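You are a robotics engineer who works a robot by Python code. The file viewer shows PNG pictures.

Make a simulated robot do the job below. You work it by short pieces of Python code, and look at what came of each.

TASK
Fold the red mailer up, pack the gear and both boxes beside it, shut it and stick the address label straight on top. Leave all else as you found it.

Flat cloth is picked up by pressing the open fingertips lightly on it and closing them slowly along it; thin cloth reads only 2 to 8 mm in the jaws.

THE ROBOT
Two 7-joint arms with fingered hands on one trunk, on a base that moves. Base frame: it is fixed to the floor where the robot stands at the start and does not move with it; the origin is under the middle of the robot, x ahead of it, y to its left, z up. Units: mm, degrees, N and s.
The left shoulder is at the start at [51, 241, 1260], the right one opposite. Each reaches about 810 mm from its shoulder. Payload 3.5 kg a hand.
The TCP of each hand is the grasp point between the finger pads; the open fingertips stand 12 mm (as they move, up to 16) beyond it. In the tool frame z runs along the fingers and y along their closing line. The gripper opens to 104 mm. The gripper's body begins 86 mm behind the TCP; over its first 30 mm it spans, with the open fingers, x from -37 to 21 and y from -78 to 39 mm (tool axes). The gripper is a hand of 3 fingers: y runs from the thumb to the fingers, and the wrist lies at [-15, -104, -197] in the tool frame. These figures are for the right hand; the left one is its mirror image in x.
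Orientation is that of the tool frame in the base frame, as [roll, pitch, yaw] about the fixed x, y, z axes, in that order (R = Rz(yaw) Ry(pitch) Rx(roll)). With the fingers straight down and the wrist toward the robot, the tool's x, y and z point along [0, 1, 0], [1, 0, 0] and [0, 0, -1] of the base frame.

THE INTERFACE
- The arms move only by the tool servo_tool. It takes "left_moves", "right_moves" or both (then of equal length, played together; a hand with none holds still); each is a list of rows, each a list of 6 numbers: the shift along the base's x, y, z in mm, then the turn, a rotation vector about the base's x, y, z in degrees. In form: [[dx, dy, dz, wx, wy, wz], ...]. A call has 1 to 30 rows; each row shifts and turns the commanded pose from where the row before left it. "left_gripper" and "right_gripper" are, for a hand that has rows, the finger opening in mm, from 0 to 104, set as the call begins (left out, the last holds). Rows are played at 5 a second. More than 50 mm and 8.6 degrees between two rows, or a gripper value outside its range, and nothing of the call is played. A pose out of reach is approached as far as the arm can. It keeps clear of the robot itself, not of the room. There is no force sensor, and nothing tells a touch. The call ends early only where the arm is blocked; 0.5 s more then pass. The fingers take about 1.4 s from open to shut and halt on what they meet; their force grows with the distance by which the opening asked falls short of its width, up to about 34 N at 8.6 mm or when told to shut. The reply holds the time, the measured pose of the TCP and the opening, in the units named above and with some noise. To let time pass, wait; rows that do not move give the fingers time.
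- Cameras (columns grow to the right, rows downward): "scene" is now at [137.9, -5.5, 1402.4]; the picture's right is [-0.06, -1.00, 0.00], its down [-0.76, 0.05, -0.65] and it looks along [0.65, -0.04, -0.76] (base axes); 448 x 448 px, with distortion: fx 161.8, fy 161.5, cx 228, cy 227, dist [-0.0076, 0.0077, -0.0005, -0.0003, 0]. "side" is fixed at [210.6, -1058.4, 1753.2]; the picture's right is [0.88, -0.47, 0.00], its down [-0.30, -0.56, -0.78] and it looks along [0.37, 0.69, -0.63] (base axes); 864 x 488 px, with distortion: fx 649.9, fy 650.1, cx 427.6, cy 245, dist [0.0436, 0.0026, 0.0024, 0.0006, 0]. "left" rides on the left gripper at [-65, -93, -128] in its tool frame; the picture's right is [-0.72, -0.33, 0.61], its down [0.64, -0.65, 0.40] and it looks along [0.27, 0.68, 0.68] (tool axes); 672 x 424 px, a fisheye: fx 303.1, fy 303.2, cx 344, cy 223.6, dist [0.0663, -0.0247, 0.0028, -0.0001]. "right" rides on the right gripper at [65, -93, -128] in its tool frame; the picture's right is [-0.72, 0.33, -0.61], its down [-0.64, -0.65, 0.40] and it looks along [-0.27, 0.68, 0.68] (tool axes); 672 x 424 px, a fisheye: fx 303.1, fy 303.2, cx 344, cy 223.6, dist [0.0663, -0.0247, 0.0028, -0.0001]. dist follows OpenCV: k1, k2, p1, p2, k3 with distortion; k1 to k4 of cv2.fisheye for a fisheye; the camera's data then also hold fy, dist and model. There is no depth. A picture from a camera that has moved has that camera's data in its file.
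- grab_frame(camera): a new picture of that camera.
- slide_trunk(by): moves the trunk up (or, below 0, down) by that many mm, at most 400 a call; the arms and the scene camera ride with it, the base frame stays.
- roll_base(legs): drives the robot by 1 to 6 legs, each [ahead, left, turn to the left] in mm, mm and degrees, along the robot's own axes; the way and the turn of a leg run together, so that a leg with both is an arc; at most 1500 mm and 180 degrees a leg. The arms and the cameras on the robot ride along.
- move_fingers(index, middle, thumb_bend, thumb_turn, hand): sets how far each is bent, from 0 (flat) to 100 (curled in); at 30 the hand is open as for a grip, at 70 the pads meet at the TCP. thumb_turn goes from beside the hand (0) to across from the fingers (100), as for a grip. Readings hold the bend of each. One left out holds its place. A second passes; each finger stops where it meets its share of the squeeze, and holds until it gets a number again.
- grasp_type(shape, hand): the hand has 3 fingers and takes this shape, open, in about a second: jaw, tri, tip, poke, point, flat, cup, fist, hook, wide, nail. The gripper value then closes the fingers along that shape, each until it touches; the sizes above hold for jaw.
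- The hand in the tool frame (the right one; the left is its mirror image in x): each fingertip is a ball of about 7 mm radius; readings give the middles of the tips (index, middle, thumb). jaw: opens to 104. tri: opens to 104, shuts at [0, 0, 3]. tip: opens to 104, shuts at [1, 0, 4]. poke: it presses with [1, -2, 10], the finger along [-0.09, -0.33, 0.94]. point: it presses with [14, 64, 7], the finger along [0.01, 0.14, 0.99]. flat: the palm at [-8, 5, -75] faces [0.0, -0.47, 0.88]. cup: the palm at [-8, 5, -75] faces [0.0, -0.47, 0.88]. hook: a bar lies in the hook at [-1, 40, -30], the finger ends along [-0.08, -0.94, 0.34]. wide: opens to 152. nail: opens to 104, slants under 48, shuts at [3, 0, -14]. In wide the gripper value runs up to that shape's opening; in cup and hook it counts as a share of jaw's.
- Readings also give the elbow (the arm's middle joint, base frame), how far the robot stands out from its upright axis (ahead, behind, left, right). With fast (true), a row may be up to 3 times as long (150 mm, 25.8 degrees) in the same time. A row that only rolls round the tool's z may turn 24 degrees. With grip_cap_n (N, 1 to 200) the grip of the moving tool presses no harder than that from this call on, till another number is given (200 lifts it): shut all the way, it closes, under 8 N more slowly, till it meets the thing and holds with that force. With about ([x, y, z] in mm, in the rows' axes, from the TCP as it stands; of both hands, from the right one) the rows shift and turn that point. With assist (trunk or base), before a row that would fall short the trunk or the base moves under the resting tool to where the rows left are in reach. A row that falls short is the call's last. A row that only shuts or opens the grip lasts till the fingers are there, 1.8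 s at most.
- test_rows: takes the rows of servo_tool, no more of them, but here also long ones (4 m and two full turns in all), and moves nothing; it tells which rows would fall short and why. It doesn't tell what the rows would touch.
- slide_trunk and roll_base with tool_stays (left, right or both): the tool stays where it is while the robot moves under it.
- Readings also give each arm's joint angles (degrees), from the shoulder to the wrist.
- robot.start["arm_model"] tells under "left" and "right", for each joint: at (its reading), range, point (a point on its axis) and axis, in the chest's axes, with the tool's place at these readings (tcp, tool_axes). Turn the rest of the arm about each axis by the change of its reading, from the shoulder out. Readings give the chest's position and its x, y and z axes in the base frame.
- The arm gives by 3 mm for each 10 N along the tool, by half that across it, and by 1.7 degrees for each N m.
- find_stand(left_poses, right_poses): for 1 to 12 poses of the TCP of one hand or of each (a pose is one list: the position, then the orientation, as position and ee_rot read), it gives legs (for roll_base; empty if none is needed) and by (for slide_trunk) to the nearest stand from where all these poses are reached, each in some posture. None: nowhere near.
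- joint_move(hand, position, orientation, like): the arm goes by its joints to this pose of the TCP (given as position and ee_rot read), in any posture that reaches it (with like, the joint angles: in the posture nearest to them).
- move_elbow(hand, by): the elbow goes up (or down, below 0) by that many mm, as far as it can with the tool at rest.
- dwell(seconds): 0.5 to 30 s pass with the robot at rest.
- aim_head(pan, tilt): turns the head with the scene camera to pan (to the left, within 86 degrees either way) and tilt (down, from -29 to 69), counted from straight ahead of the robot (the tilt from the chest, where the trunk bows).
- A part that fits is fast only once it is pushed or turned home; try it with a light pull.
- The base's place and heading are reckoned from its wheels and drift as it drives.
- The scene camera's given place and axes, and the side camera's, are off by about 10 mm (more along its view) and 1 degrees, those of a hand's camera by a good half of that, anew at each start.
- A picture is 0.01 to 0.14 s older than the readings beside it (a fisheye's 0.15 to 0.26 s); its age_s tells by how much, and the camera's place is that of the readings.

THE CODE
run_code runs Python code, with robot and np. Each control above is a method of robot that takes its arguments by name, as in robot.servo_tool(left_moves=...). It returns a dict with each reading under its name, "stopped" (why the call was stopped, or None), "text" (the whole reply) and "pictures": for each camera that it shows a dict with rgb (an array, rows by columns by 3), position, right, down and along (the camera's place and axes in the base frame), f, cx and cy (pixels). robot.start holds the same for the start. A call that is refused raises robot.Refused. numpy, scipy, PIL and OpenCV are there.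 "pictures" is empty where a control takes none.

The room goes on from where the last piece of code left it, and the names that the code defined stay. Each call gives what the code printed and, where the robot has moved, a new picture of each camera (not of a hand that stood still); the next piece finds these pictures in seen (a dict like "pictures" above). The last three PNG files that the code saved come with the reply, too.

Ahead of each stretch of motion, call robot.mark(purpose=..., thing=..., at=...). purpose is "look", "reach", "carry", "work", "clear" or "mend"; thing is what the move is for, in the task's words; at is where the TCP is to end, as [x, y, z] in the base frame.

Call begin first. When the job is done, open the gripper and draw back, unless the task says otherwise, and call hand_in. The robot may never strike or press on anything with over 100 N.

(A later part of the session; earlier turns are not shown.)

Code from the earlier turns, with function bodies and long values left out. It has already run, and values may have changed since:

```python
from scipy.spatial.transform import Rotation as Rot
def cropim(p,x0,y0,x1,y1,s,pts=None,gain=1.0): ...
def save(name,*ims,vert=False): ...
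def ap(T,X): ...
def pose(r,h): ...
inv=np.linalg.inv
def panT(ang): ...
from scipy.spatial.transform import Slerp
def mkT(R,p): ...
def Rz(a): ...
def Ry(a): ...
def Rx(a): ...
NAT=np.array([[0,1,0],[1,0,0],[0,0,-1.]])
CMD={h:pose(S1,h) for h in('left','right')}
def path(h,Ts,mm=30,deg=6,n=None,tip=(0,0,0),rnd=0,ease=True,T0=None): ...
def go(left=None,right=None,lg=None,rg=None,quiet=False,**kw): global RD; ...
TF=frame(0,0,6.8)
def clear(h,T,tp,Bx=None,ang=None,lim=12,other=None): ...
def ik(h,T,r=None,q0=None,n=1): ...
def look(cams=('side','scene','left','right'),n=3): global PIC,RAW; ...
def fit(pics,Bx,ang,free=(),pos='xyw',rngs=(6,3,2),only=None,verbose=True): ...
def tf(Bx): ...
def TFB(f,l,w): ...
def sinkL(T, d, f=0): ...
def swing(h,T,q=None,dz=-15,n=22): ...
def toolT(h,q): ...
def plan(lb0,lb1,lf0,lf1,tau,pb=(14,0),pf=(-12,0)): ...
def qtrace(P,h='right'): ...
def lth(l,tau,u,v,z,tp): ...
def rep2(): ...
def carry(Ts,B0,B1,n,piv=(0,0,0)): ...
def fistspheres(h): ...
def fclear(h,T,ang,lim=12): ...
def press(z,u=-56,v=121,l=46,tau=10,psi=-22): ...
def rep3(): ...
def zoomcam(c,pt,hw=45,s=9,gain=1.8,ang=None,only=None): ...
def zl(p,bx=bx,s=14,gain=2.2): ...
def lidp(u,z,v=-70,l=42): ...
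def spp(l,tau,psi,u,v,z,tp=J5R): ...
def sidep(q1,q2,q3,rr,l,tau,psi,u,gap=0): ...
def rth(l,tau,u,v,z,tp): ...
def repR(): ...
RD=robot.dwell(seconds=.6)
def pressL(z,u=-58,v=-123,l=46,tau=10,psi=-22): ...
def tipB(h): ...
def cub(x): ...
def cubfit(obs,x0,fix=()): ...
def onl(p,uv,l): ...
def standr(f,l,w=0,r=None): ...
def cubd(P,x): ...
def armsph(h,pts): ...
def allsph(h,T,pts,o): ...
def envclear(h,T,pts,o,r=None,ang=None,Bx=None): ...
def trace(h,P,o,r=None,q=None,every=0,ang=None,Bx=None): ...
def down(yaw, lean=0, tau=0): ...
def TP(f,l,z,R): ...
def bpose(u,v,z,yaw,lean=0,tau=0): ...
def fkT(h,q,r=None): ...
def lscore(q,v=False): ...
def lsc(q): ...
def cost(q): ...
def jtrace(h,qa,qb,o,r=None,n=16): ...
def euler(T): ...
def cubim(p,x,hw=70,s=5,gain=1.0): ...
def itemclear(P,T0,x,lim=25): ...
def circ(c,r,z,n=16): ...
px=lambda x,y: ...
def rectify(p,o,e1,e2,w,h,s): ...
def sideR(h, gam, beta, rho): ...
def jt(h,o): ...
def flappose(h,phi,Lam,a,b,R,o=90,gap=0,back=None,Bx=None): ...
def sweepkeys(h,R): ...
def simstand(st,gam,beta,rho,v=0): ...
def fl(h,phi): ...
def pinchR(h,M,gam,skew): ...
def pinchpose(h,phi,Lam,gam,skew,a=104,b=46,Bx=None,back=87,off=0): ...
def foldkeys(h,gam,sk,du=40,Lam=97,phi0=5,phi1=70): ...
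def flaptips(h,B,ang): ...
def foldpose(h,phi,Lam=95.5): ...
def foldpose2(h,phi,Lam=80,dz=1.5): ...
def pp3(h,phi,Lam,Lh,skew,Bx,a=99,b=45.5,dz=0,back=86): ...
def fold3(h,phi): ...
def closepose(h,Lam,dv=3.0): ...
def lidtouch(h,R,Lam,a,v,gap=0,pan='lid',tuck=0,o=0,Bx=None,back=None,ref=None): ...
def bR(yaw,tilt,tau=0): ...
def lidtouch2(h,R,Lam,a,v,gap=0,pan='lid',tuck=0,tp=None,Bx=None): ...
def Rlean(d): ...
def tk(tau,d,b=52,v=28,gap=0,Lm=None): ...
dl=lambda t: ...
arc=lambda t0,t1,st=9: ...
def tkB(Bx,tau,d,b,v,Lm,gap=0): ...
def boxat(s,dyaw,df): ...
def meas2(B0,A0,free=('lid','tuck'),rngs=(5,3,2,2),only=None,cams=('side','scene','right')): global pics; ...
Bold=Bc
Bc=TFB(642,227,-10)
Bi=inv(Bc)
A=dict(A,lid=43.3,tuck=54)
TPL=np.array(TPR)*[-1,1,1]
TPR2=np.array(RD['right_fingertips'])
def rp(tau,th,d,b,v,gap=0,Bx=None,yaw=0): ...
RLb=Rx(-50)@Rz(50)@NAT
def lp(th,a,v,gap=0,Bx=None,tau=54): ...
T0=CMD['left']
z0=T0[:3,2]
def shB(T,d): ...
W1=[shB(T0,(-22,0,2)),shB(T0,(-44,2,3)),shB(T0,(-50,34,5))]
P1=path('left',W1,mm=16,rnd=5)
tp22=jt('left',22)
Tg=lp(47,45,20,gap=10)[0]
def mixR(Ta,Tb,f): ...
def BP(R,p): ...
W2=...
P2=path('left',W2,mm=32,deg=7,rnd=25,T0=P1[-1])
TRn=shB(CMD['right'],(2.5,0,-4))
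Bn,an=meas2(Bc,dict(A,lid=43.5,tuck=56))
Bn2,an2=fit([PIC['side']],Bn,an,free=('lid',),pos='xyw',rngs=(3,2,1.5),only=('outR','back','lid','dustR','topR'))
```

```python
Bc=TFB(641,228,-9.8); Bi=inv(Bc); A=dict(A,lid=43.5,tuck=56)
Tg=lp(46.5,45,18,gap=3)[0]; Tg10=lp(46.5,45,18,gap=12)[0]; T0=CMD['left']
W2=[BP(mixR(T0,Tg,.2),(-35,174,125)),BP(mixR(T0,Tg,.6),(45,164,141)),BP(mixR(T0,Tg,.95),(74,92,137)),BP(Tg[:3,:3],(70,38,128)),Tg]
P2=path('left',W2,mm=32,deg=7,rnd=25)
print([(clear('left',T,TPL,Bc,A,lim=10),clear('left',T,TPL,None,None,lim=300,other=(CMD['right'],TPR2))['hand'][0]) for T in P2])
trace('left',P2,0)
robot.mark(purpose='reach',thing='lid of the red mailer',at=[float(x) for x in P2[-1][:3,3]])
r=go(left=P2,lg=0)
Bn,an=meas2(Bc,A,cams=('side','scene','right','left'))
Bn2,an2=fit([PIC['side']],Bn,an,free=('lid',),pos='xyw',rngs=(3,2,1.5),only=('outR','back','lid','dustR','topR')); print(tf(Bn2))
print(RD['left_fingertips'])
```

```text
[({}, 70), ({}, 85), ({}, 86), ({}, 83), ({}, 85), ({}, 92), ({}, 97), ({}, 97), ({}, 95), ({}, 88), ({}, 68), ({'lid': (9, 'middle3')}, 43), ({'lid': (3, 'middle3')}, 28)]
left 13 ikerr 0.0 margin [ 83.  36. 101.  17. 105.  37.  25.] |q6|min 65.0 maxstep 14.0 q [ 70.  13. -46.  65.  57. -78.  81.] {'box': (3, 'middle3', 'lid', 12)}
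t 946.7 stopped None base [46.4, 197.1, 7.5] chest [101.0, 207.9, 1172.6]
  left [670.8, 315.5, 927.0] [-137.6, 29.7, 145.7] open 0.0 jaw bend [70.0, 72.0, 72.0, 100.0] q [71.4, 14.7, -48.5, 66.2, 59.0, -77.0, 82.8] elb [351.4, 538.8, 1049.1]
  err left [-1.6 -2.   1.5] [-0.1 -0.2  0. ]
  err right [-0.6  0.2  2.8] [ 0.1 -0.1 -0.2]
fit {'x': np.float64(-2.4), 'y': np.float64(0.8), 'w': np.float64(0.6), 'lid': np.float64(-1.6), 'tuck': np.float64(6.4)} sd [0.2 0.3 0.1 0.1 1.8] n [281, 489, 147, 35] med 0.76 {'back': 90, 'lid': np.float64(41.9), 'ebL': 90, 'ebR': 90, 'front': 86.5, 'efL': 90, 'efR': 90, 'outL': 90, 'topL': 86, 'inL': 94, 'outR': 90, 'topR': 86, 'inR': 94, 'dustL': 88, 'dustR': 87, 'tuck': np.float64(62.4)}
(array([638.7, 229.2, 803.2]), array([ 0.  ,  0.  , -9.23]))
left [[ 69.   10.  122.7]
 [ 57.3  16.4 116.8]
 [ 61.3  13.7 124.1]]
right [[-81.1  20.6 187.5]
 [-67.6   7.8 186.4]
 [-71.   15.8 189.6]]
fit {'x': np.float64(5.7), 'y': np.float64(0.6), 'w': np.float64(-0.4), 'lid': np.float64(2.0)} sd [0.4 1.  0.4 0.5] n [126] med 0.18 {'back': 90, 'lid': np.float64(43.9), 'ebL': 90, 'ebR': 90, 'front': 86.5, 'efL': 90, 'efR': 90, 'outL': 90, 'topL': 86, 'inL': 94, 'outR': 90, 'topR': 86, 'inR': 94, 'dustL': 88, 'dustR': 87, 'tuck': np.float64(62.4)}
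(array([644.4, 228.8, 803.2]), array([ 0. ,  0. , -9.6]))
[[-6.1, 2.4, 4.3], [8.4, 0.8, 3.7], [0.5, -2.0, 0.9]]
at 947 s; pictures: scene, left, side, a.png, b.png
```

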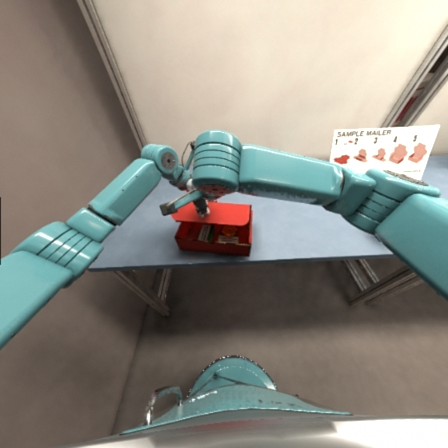

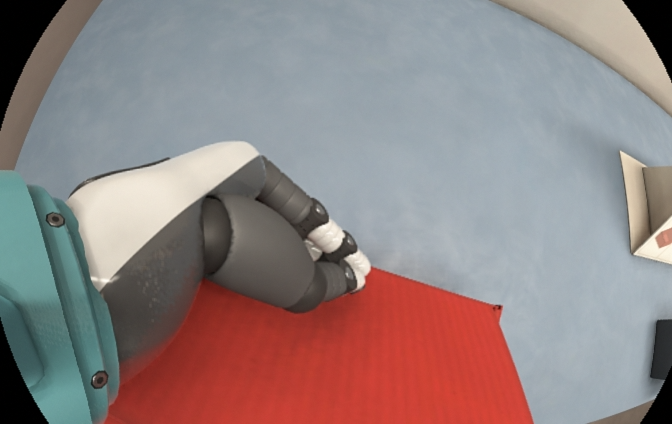

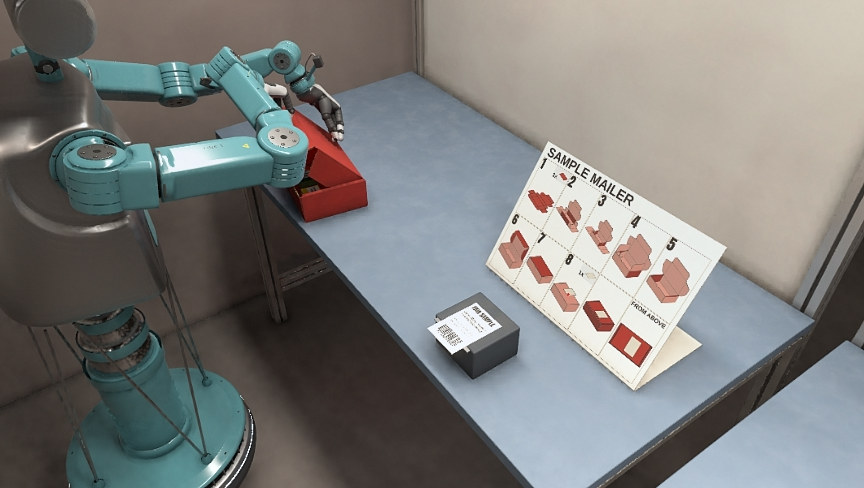

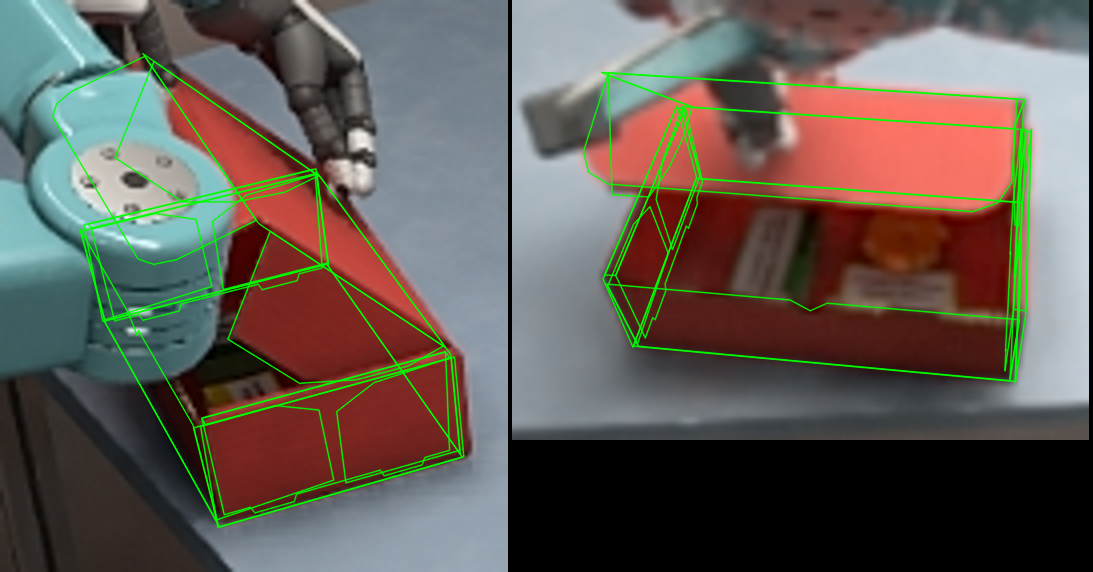

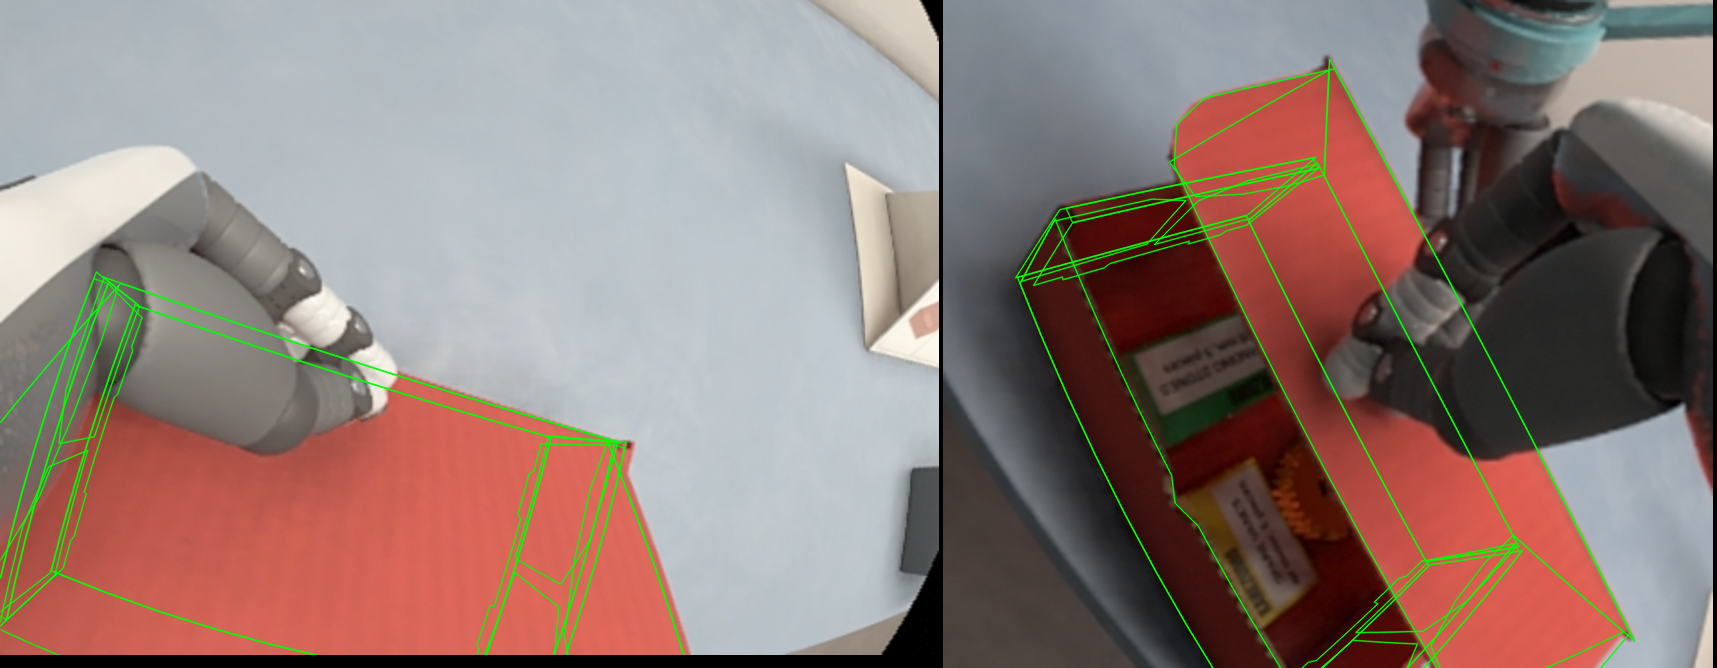

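```python
Bc=TFB(639.5,229,-9.4); Bi=inv(Bc); A=dict(A,lid=42.3,tuck=60); TPL=np.array(RD['left_fingertips']); TPR2=np.array(RD['right_fingertips'])
Rnow=CMD['right'][:3,:3]
print(ap(inv(Bc@panT(A)['tuck'])@pose(RD,'right'),TPR2).round(1)-[306,0,0]); print(ap(inv(Bc@panT(A)['lid'])@pose(RD,'left'),TPL).round(1)-[152,0,0])
for yw in (-18,-30):
  q=RD['right_joint angles']; ql=RD['left_joint angles']
  for tau,th,d,b,f in ((62,46,2,51,.1),(70,43,8,50,.4),(85,41,18,50,.8),(100,39,28,49,1),(110,36,36,48,1),(110,28,42,47,1),(107,20,47,46,1)):
    T,ang=rp(tau,th,d,b,14,yaw=yw*f); q,e,pts=ik('right',T,r=RD,q0=q); Tl,_=lp(th,46,16)
    tb=ap(inv(Bc@panT(ang)['tuck'])@T,TPR2).round()-[306,0,0]
    print(yw,tau,th,d,ap(Bi,T[:3,3]).round(),q.round(),round(e,1),'wr',ap(inv(TF),pts[5]).round(),'el',ap(inv(TF),pts[3]).round(),clear('right',T,TPR2,Bc,ang,lim=8,other=(Tl,TPL)),tb[:,0],tb[:,2])
```

```text
[[ 54.8  20.3 -13.6]
 [ 41.9   7.7  -9.6]
 [ 44.5  15.6 -13.5]]
[[ 43.3  10.2 -27.2]
 [ 46.9  16.6 -14.5]
 [ 49.6  13.9 -22.5]]
-18 62 46 2 [-83.  16. 181.] [ 87.   8. -78. 106.  39. -95.  72.] 0.0 wr [ 445.  217. 1172.] el [ 445.  -57. 1112.] {'tuck': (0, 'middle3')} [58. 46. 48.] [-13.  -9. -13.]
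-18 70 43 8 [-86.  16. 166.] [ 86.   6. -83. 107.  30. -99.  79.] 0.0 wr [ 420.  232. 1144.] el [ 443.  -44. 1103.] {'tuck': (0, 'middle3')} [57. 46. 47.] [-14.  -9. -13.]
-18 85 41 18 [-83.  16. 148.] [  84.    2.  -91.  107.   17. -106.   89.] 0.0 wr [ 392.  252. 1098.] el [ 439.  -24. 1090.] {'tuck': (0, 'middle3')} [55. 48. 47.] [-14.  -9. -12.]
-18 100 39 28 [-77.  16. 133.] [  82.   -1.  -99.  104.    6. -109.   95.] 0.0 wr [ 375.  263. 1052.] el [ 434.   -9. 1080.] {'tuck': (0, 'middle3')} [54. 47. 46.] [-14.  -9. -12.]
-18 110 36 36 [-72.  16. 121.] [  82.   -3. -106.  102.   -1. -111.   98.] 0.0 wr [ 366.  265. 1012.] el [ 431.   -0. 1072.] {'tuck': (0, 'middle3')} [53. 46. 45.] [-15.  -9. -12.]
-18 110 28 42 [-77.  16. 100.] [  79.   -5. -112.   98.   -8. -113.  101.] 0.0 wr [353. 268. 970.] el [ 423.   11. 1058.] {'tuck': (0, 'middle3')} [52. 46. 44.] [-15.  -9. -12.]
-18 107 20 47 [-82.  16.  80.] [  76.   -8. -117.   93.  -13. -114.  104.] 0.0 wr [343. 270. 931.] el [ 414.   23. 1043.] {'front': (-5, 'index3'), 'tuck': (0, 'middle3')} [51. 44. 43.] [-15.  -9. -12.]
-30 62 46 2 [-83.  16. 181.] [ 87.   8. -78. 105.  39. -95.  73.] 0.0 wr [ 444.  219. 1171.] el [ 445.  -54. 1112.] {'tuck': (0, 'middle3')} [58. 47. 48.] [-13.  -9. -13.]
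-30 70 43 8 [-86.  16. 166.] [  86.    4.  -83.  106.   29. -103.   83.] 0.0 wr [ 418.  242. 1143.] el [ 442.  -34. 1102.] {'tuck': (0, 'middle3')} [56. 47. 47.] [-13.  -9. -12.]
-30 85 41 18 [-83.  17. 148.] [  83.   -2.  -90.  103.   17. -112.   95.] 0.0 wr [ 391.  272. 1096.] el [ 436.   -5. 1087.] {'tuck': (0, 'middle3')} [54. 49. 47.] [-13.  -9. -12.]
-30 100 39 28 [-75.  17. 133.] [  85.   -6. -101.   98.   12. -115.  108.] 0.0 wr [ 377.  287. 1049.] el [ 433.   17. 1092.] {'tuck': (0, 'middle3')} [52. 49. 46.] [-12.  -9. -11.]
-30 110 36 36 [-71.  17. 121.] [  90.  -10. -114.   96.   15. -115.  119.] 0.0 wr [ 368.  290. 1009.] el [ 433.   38. 1113.] {'tuck': (0, 'middle3')} [51. 48. 45.] [-12.  -9. -11.]
-30 110 28 42 [-76.  17. 101.] [  94.  -18. -126.   92.   22. -115.  132.] 0.0 wr [356. 292. 967.] el [ 423.   72. 1127.] {'tuck': (0, 'middle3')} [50. 47. 44.] [-13.  -9. -10.]
-30 107 20 47 [-80.  17.  81.] [  92.  -23. -134.   87.   24. -115.  138.] 3.5 wr [349. 292. 930.] el [ 411.   94. 1118.] {'front': (-3, 'index3'), 'tuck': (0, 'middle3')} [49. 46. 43.] [-13.  -9. -10.]
at 947 s; pictures: none, as the robot has not moved
```

```python
def stroke(keys,n,Bx=None,vR=14,vL=16,aL=46,offR=np.zeros(3),offL=np.zeros(3)):
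    K=np.array(keys,float); s=np.linspace(0,1,len(K)); PRr=[];PLl=[]
    for t in np.linspace(0,1,n+1)[1:]:
        tau,th,d,b,yw,gR,gL=[np.interp(t,s,K[:,j]) for j in range(7)]
        T,ang=rp(tau,th,d,b,vR,gap=gR,yaw=yw,Bx=Bx); T[:3,3]+=offR; PRr.append(T)
        T,_=lp(th,aL,vL,gap=gL,Bx=Bx); T[:3,3]+=offL; PLl.append(T)
    return PLl,PRr
PL_,PR_=stroke([(60,47.7,0,47,0,-2,4),(66,44,6,48,-3,-2,0),(77,42,13,48,-6,-3,-1),(88,41,20,48,-8,-4,-2)],9)
print(ap(Bi,CMD['right'][:3,3]).round(),[ap(Bi,T[:3,3]).round().tolist() for T in PR_])
print(ap(Bi,CMD['left'][:3,3]).round(),[ap(Bi,T[:3,3]).round().tolist() for T in PL_])
robot.mark(purpose='work',thing='tuck flap of the red mailer',at=[float(x) for x in PR_[-1][:3,3]])
r=go(left=PL_,right=PR_)
Bn,an=meas2(Bc,dict(A,lid=49,tuck=85),cams=('side','scene','right','left'))
Bn2,an2=fit([PIC['side']],Bn,an,free=('lid',),pos='xyw',rngs=(3,2,1.5),only=('outR','back','lid','dustR','topR')); print(tf(Bn2))
```

```text
[-75.  16. 187.] [[-78.0, 16.0, 182.0], [-80.0, 16.0, 177.0], [-83.0, 16.0, 171.0], [-83.0, 16.0, 166.0], [-83.0, 16.0, 161.0], [-82.0, 16.0, 156.0], [-81.0, 16.0, 152.0], [-80.0, 16.0, 148.0], [-78.0, 16.0, 145.0]]
[ 64.  17. 122.] [[60.0, 18.0, 121.0], [58.0, 18.0, 120.0], [56.0, 18.0, 118.0], [55.0, 18.0, 118.0], [54.0, 18.0, 117.0], [54.0, 18.0, 117.0], [53.0, 18.0, 116.0], [53.0, 18.0, 116.0], [52.0, 18.0, 115.0]]
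t 948.9 stopped None base [46.4, 197.1, 7.5] chest [100.5, 208.1, 1172.6]
  left [661.2, 317.2, 920.6] [-137.6, 29.8, 146.3] open 0.0 jaw bend [70.0, 72.0, 72.0, 100.0] q [69.2, 16.5, -48.5, 70.4, 58.3, -77.1, 85.1] elb [345.0, 546.6, 1039.6]
  right [528.5, 322.2, 948.6] [157.6, 8.7, 105.5] open 0.0 jaw bend [73.0, 71.0, 73.0, 100.0] q [84.5, 4.2, -92.6, 109.1, 15.6, -101.1, 84.9] elb [441.8, 15.0, 1092.3]
  err left [ 0.3 -1.2  2. ] [-0.2 -0.2 -0.2]
  err right [-1.9 -0.6  0.8] [0.3 0.  0.1]
fit {'x': np.float64(1.7), 'y': np.float64(0.3), 'w': np.float64(0.9), 'lid': np.float64(2.6), 'tuck': np.float64(-0.2)} sd [0.2 0.2 0.1 0.1 1.5] n [304, 190, 118, 67] med 0.8 {'back': 90, 'lid': np.float64(51.6), 'ebL': 90, 'ebR': 90, 'front': 86.5, 'efL': 90, 'efR': 90, 'outL': 90, 'topL': 86, 'inL': 94, 'outR': 90, 'topR': 86, 'inR': 94, 'dustL': 88, 'dustR': 87, 'tuck': np.float64(84.8)}
(array([641.2, 229. , 803.2]), array([ 0.  ,  0.  , -8.47]))
left [[ 57.1  10.4 116.3]
 [ 45.4  16.8 110.4]
 [ 49.8  12.8 116.7]]
right [[-85.6  21.5 142. ]
 [-74.6   6.9 146.2]
 [-77.4  15.  147.2]]
fit {'x': np.float64(3.3), 'y': np.float64(0.4), 'w': np.float64(-1.1), 'lid': np.float64(1.2)} sd [0.4 1.  0.4 0.5] n [125] med 0.13 {'back': 90, 'lid': np.float64(52.8), 'ebL': 90, 'ebR': 90, 'front': 86.5, 'efL': 90, 'efR': 90, 'outL': 90, 'topL': 86, 'inL': 94, 'outR': 90, 'topR': 86, 'inR': 94, 'dustL': 88, 'dustR': 87, 'tuck': np.float64(84.8)}
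(array([644.5, 228.9, 803.2]), array([ 0.  ,  0.  , -9.53]))
at 949 s; pictures: scene, right, left, side, a.png, b.png
```

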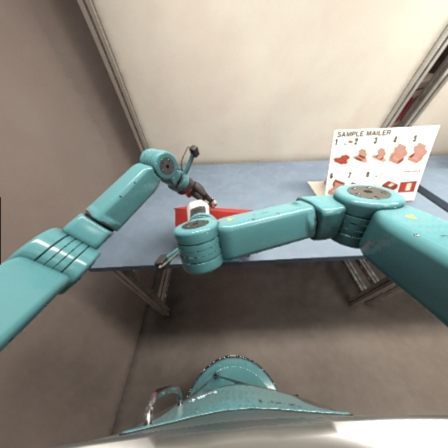

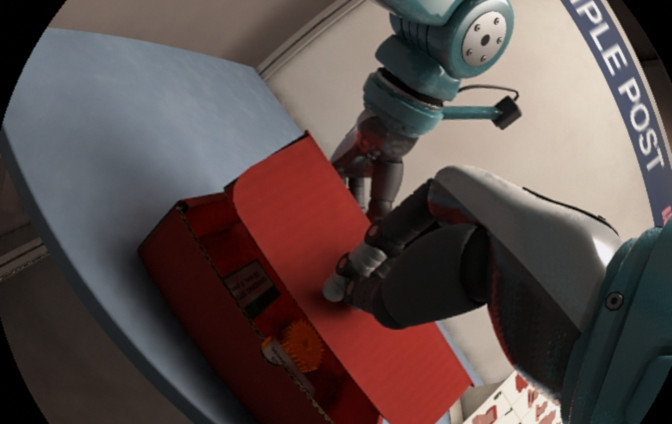

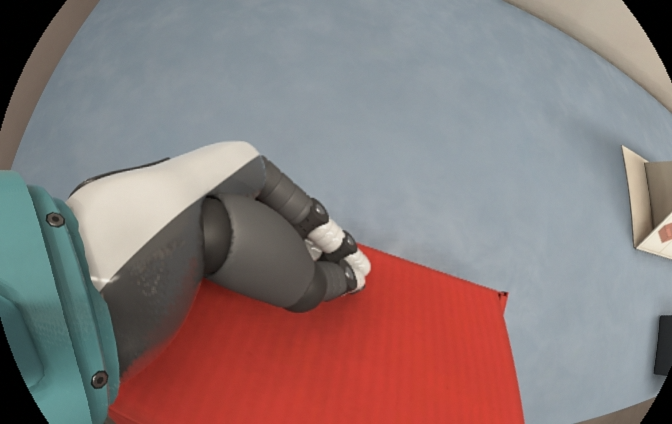

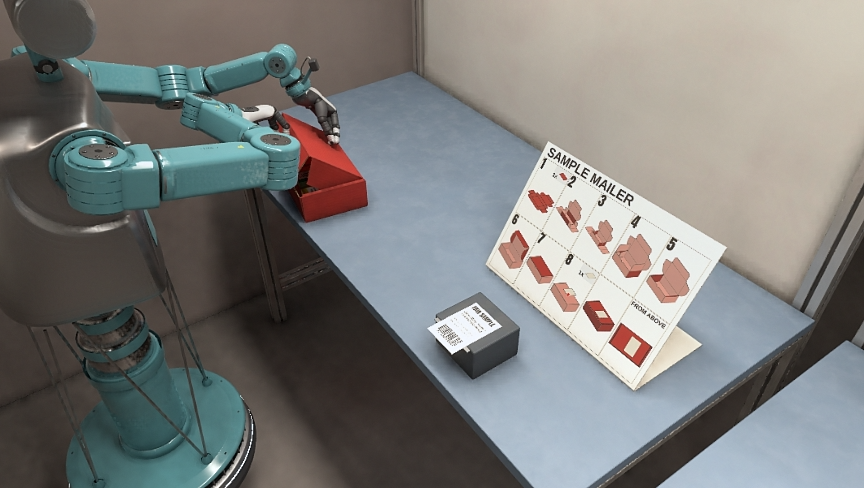

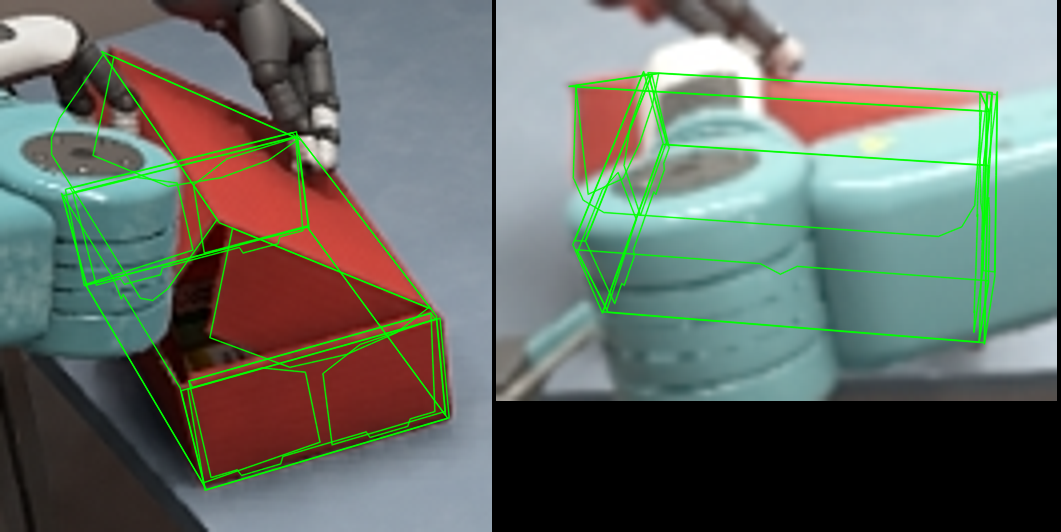

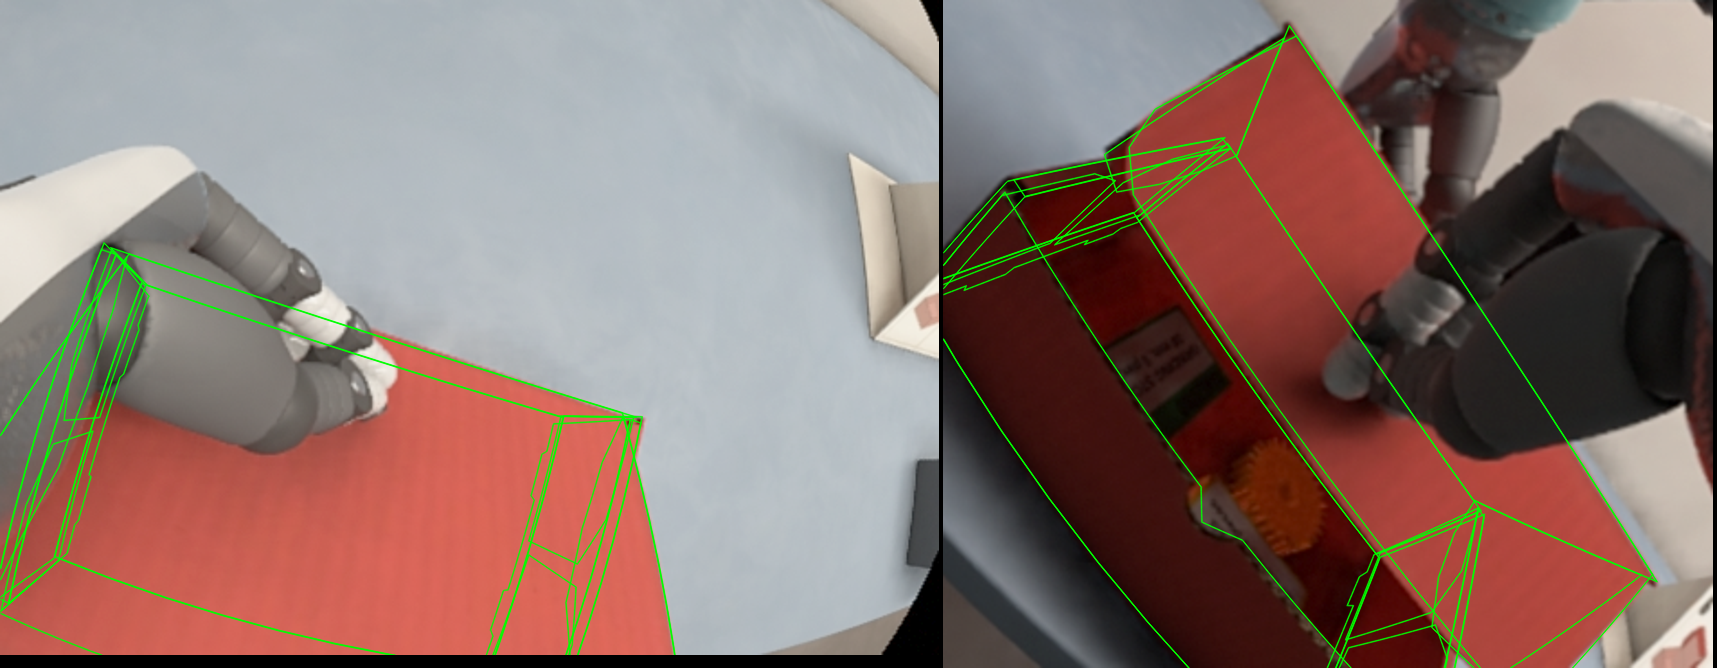

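```python
Bc0=Bc; Rnow=TFB(641.5,229,-9.0)[:3,:3]@Bi[:3,:3]@Rnow
Bc=TFB(641.5,229,-9.0); Bi=inv(Bc); A=dict(A,lid=52,tuck=84)
print(ap(inv(Bc@panT(A)['tuck'])@pose(RD,'right'),TPR2).round(1)-[306,0,0]); print(ap(inv(Bc@panT(A)['lid'])@pose(RD,'left'),TPL).round(1)-[152,0,0])
PL_,PR_=stroke([(84,38,20,45,-8,-3,0),(97,37,28,45,-8,-4,-2),(108,35,35,45,-8,-4,-3),(111,30,40,45,-8,-4,-3)],9,aL=48)
print(ap(Bi,CMD['right'][:3,3]).round(),[ap(Bi,T[:3,3]).round().tolist() for T in PR_])
print(ap(Bi,CMD['left'][:3,3]).round(),[ap(Bi,T[:3,3]).round().tolist() for T in PL_])
trace('right',PR_,0)
robot.mark(purpose='work',thing='tuck flap of the red mailer',at=[float(x) for x in PR_[-1][:3,3]])
r=go(left=PL_,right=PR_)
Bn,an=meas2(Bc,dict(A,lid=60,tuck=108),cams=('side','scene','right','left'))
Bn2,an2=fit([PIC['side']],Bn,an,free=('lid',),pos='xyw',rngs=(3,2,1.5),only=('outR','back','lid','dustR','topR')); print(tf(Bn2))
```

```text
[[ 48.3  20.7 -13.8]
 [ 38.9   5.7  -8.1]
 [ 39.1  14.2 -11.7]]
[[ 43.4  10.8 -22. ]
 [ 49.1  17.2 -10.1]
 [ 50.4  14.4 -18.4]]
[-80.  16. 145.] [[-81.0, 16.0, 138.0], [-79.0, 16.0, 134.0], [-76.0, 16.0, 131.0], [-75.0, 16.0, 127.0], [-73.0, 16.0, 124.0], [-71.0, 16.0, 121.0], [-72.0, 16.0, 116.0], [-72.0, 16.0, 111.0], [-72.0, 16.0, 107.0]]
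[ 50.  17. 115.] [[49.0, 18.0, 116.0], [48.0, 18.0, 115.0], [48.0, 18.0, 115.0], [47.0, 18.0, 114.0], [47.0, 18.0, 113.0], [46.0, 18.0, 113.0], [45.0, 18.0, 112.0], [44.0, 18.0, 111.0], [43.0, 18.0, 110.0]]
right 9 ikerr 0.0 margin [ 86.  23.  37.  35. 152.  11.  80.] |q6|min 101.0 maxstep 3.0 q [  81.    0. -110.  104.   -7. -104.   92.] {'box': (-9, 'middle2', 'tuck', 2)}
t 951.1 stopped None base [46.4, 197.1, 7.5] chest [99.3, 207.2, 1172.0]
  left [653.4, 317.6, 917.2] [-137.8, 29.7, 147.4] open 0.0 jaw bend [70.0, 72.0, 72.0, 100.0] q [67.7, 17.7, -48.6, 73.7, 57.1, -77.4, 87.7] elb [338.2, 552.5, 1033.5]
  right [533.5, 322.7, 911.0] [137.8, 15.2, 102.1] open 0.0 jaw bend [73.0, 71.0, 73.0, 100.0] q [81.3, -0.1, -110.3, 104.4, -7.5, -105.1, 92.5] elb [430.6, 36.5, 1070.6]
  err left [ 0.2 -1.8  4.5] [ 0.  -0.3  0.2]
  err right [-4.6  0.4  1.1] [ 0.3 -0.4  0.2]
fit {'x': np.float64(4.2), 'y': np.float64(-0.6), 'w': np.float64(0.3), 'lid': np.float64(1.6), 'tuck': np.float64(1.2)} sd [0.3 0.2 0.2 0.1 1.6] n [284, 532, 67, 86] med 0.87 {'back': 90, 'lid': np.float64(61.6), 'ebL': 90, 'ebR': 90, 'front': 86.5, 'efL': 90, 'efR': 90, 'outL': 90, 'topL': 86, 'inL': 94, 'outR': 90, 'topR': 86, 'inR': 94, 'dustL': 88, 'dustR': 87, 'tuck': np.float64(109.2)}
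(array([645.5, 227.8, 803.2]), array([ 0.  ,  0.  , -8.65]))
left [[ 44.9  11.4 112.9]
 [ 33.2  19.1 107.6]
 [ 37.5  13.6 113.3]]
right [[-83.7  22.3 103.1]
 [-74.9   6.9 110.7]
 [-77.8  16.1 111. ]]
fit {'x': np.float64(3.9), 'y': np.float64(0.6), 'w': np.float64(-1.0), 'lid': np.float64(4.2)} sd [0.4 1.  0.4 0.9] n [117] med 0.1 {'back': 90, 'lid': np.float64(65.8), 'ebL': 90, 'ebR': 90, 'front': 86.5, 'efL': 90, 'efR': 90, 'outL': 90, 'topL': 86, 'inL': 94, 'outR': 90, 'topR': 86, 'inR': 94, 'dustL': 88, 'dustR': 87, 'tuck': np.float64(109.2)}
(array([649.5, 227.8, 803.2]), array([ 0.  ,  0.  , -9.68]))
at 951 s; pictures: scene, right, left, side, a.png, b.png
```

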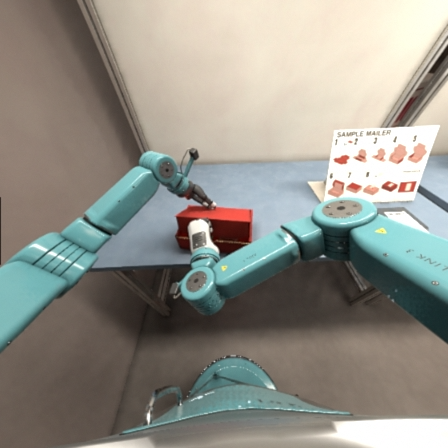

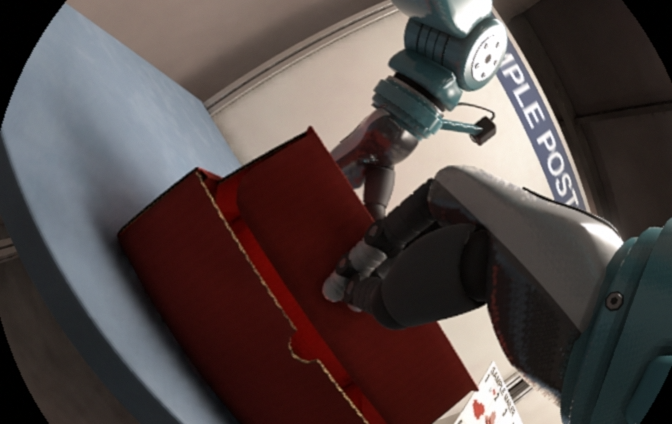

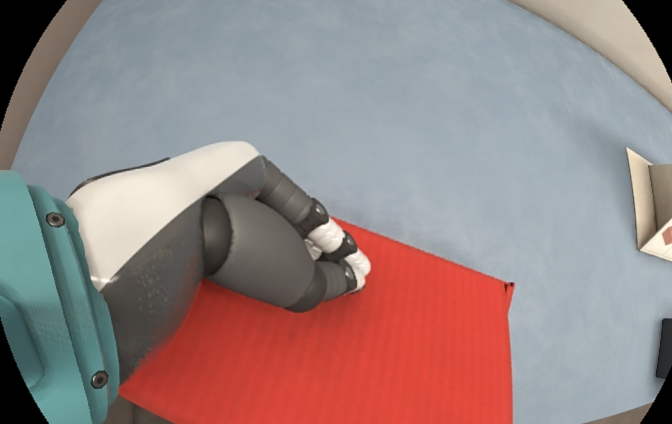

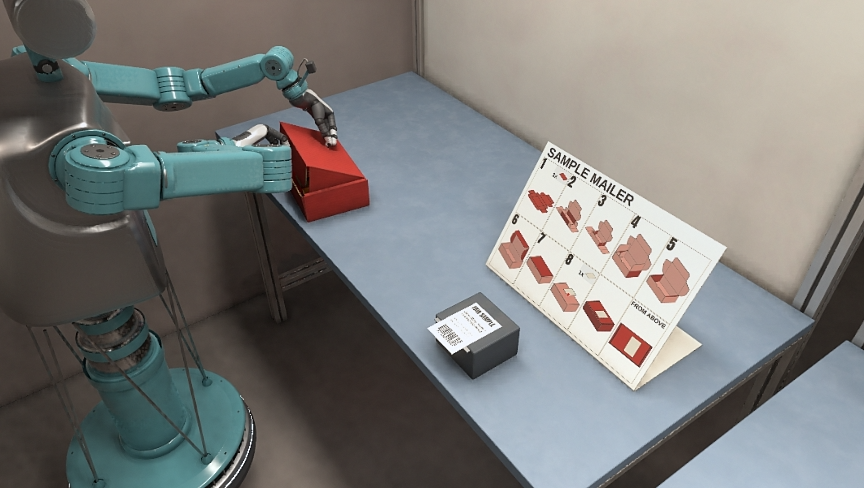

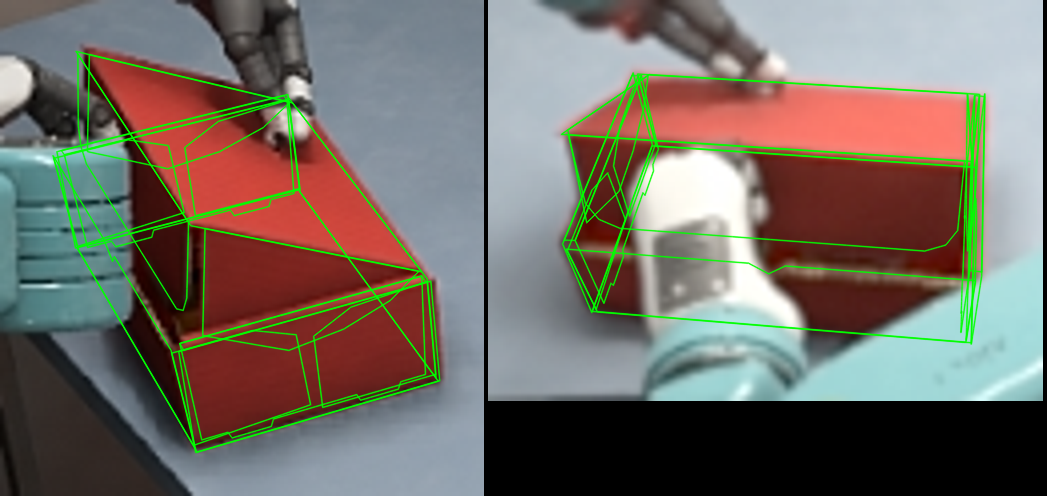

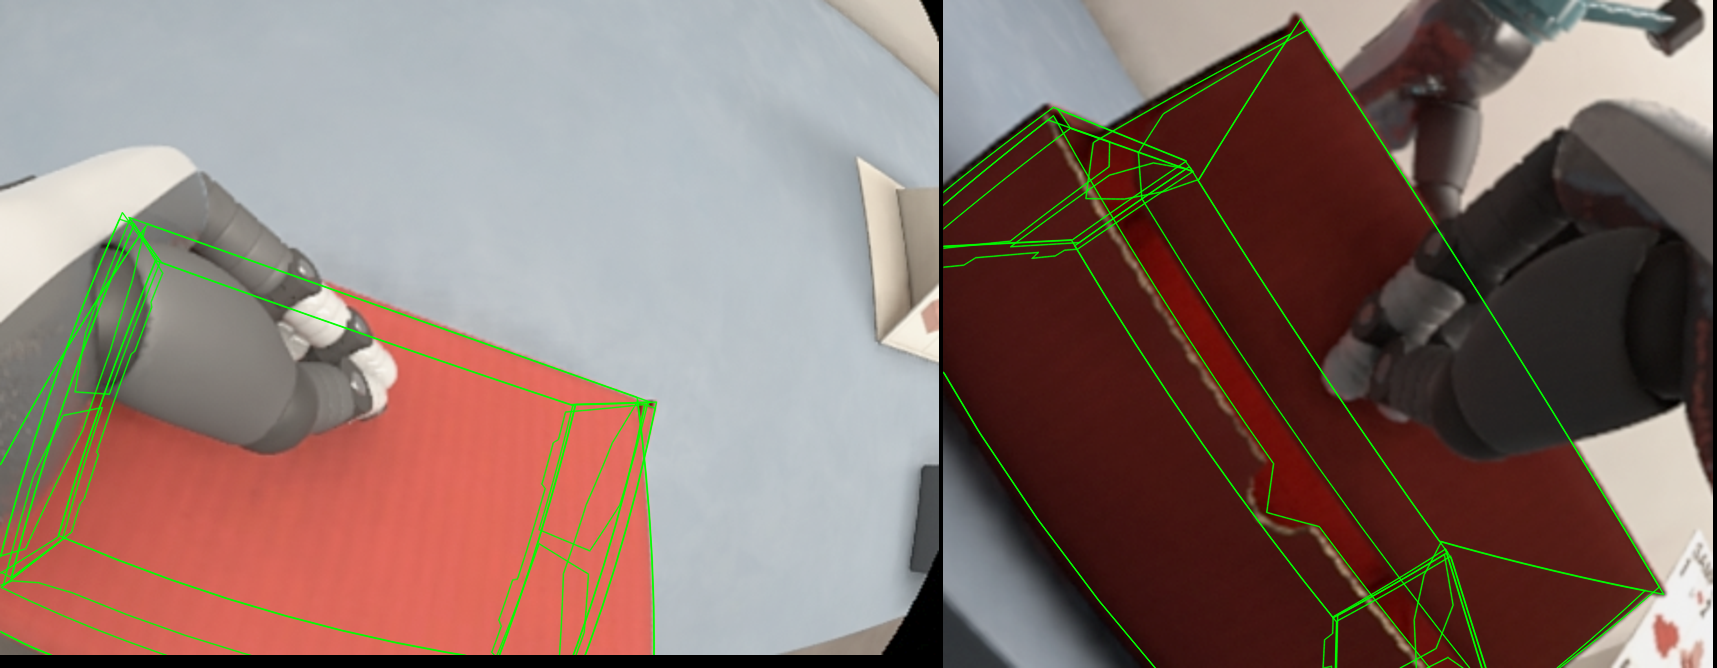

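```python
Bm=TFB(646,228,-9.0); hinge=ap(Bm,[78,0,74]); ax=Bm[:3,1]
def hrot(T,d,keepR=True):
    Rr=Rot.from_rotvec(np.radians(-d)*ax).as_matrix(); p=hinge+Rr@(T[:3,3]-hinge)
    return mkT(T[:3,:3] if keepR else Rr@T[:3,:3],p)
PR_=[];PL_=[]
for s in np.linspace(0,1,5)[1:]:
    T=hrot(CMD['right'],7.2*s); T=mkT(Bm[:3,:3]@Ry(-3*s)@Bm[:3,:3].T@T[:3,:3],T[:3,3]-Bm[:3,0]*4*s); PR_.append(T); PL_.append(hrot(CMD['left'],8*s))
print(ap(inv(Bm),CMD['right'][:3,3]).round(),[ap(inv(Bm),T[:3,3]).round().tolist() for T in PR_])
print(ap(inv(Bm),CMD['left'][:3,3]).round(),[ap(inv(Bm),T[:3,3]).round().tolist() for T in PL_])
Tact=mkT(PR_[-1][:3,:3],PR_[-1][:3,3]+pose(RD,'right')[:3,3]-CMD['right'][:3,3])
print(clear('right',Tact,TPR2,Bm,dict(A,lid=69,tuck=104),lim=12)); trace('right',PR_,0)
robot.mark(purpose='work',thing='lid of the red mailer',at=[float(x) for x in PR_[-1][:3,3]])
r=go(left=PL_,right=PR_)
Bn,an=meas2(Bm,dict(A,lid=69,tuck=104),cams=('side','scene','right','left'))
Bn2,an2=fit([PIC['side']],Bn,an,free=('lid',),pos='xyw',rngs=(3,2,1.5),only=('outR','back','lid','dustR','topR')); print(tf(Bn2))
```

```text
[-77.  16. 107.] [[-79.0, 16.0, 102.0], [-81.0, 16.0, 97.0], [-82.0, 16.0, 92.0], [-84.0, 16.0, 87.0]]
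[ 38.  18. 110.] [[37.0, 18.0, 108.0], [36.0, 18.0, 107.0], [35.0, 18.0, 105.0], [34.0, 18.0, 104.0]]
{'front': (5, 'index3'), 'tuck': (4, 'middle3')}
right 4 ikerr 0.0 margin [ 89.  21.  33.  41. 153.  10.  77.] |q6|min 104.0 maxstep 1.0 q [  79.   -2. -114.  101.  -11. -105.   95.] {'table': (74, 'thumb3', 3), 'box': (-9, 'middle2', 'tuck', 0)}
t 952.4 stopped None base [46.4, 197.1, 7.5] chest [99.5, 207.3, 1171.6]
  left [648.5, 319.3, 909.8] [-137.8, 29.8, 147.2] open 0.0 jaw bend [70.0, 72.0, 72.0, 100.0] q [66.6, 18.3, -48.7, 75.1, 56.7, -76.9, 88.1] elb [335.3, 555.5, 1028.2]
  right [527.9, 321.9, 888.7] [135.2, 15.9, 101.3] open 0.0 jaw bend [73.0, 71.0, 73.0, 100.0] q [76.3, -0.9, -112.2, 101.3, -14.6, -105.8, 92.2] elb [418.1, 35.6, 1043.8]
  err left [-0.2 -0.2  3. ] [-0.  -0.3  0. ]
  err right [-3.3 -0.6 -1.5] [0.2 0.  0.1]
fit {'x': np.float64(2.2), 'y': np.float64(-0.5), 'w': np.float64(-0.8), 'lid': np.float64(1.1), 'tuck': np.float64(1.9)} sd [0.1 0.2 0.1 0.1 1.4] n [316, 526, 68, 88] med 0.73 {'back': 90, 'lid': np.float64(70.1), 'ebL': 90, 'ebR': 90, 'front': 86.5, 'efL': 90, 'efR': 90, 'outL': 90, 'topL': 86, 'inL': 94, 'outR': 90, 'topR': 86, 'inR': 94, 'dustL': 88, 'dustR': 87, 'tuck': np.float64(105.9)}
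(array([648.1, 227.2, 803.2]), array([ 0.  ,  0.  , -9.76]))
left [[ 37.1  13.8 105.5]
 [ 24.3  20.9 100.9]
 [ 29.7  16.  105.9]]
right [[-92.1  19.8  80.7]
 [-83.4   4.5  88.7]
 [-87.3  12.8  88.5]]
fit {'x': np.float64(1.4), 'y': np.float64(0.7), 'w': np.float64(0.0), 'lid': np.float64(4.2)} sd [0.4 1.  0.4 0.8] n [118] med 0.11 {'back': 90, 'lid': np.float64(74.3), 'ebL': 90, 'ebR': 90, 'front': 86.5, 'efL': 90, 'efR': 90, 'outL': 90, 'topL': 86, 'inL': 94, 'outR': 90, 'topR': 86, 'inR': 94, 'dustL': 88, 'dustR': 87, 'tuck': np.float64(105.9)}
(array([649.5, 227.7, 803.2]), array([ 0.  ,  0.  , -9.74]))
at 952 s; pictures: scene, right, left, side, a.png, b.png
```

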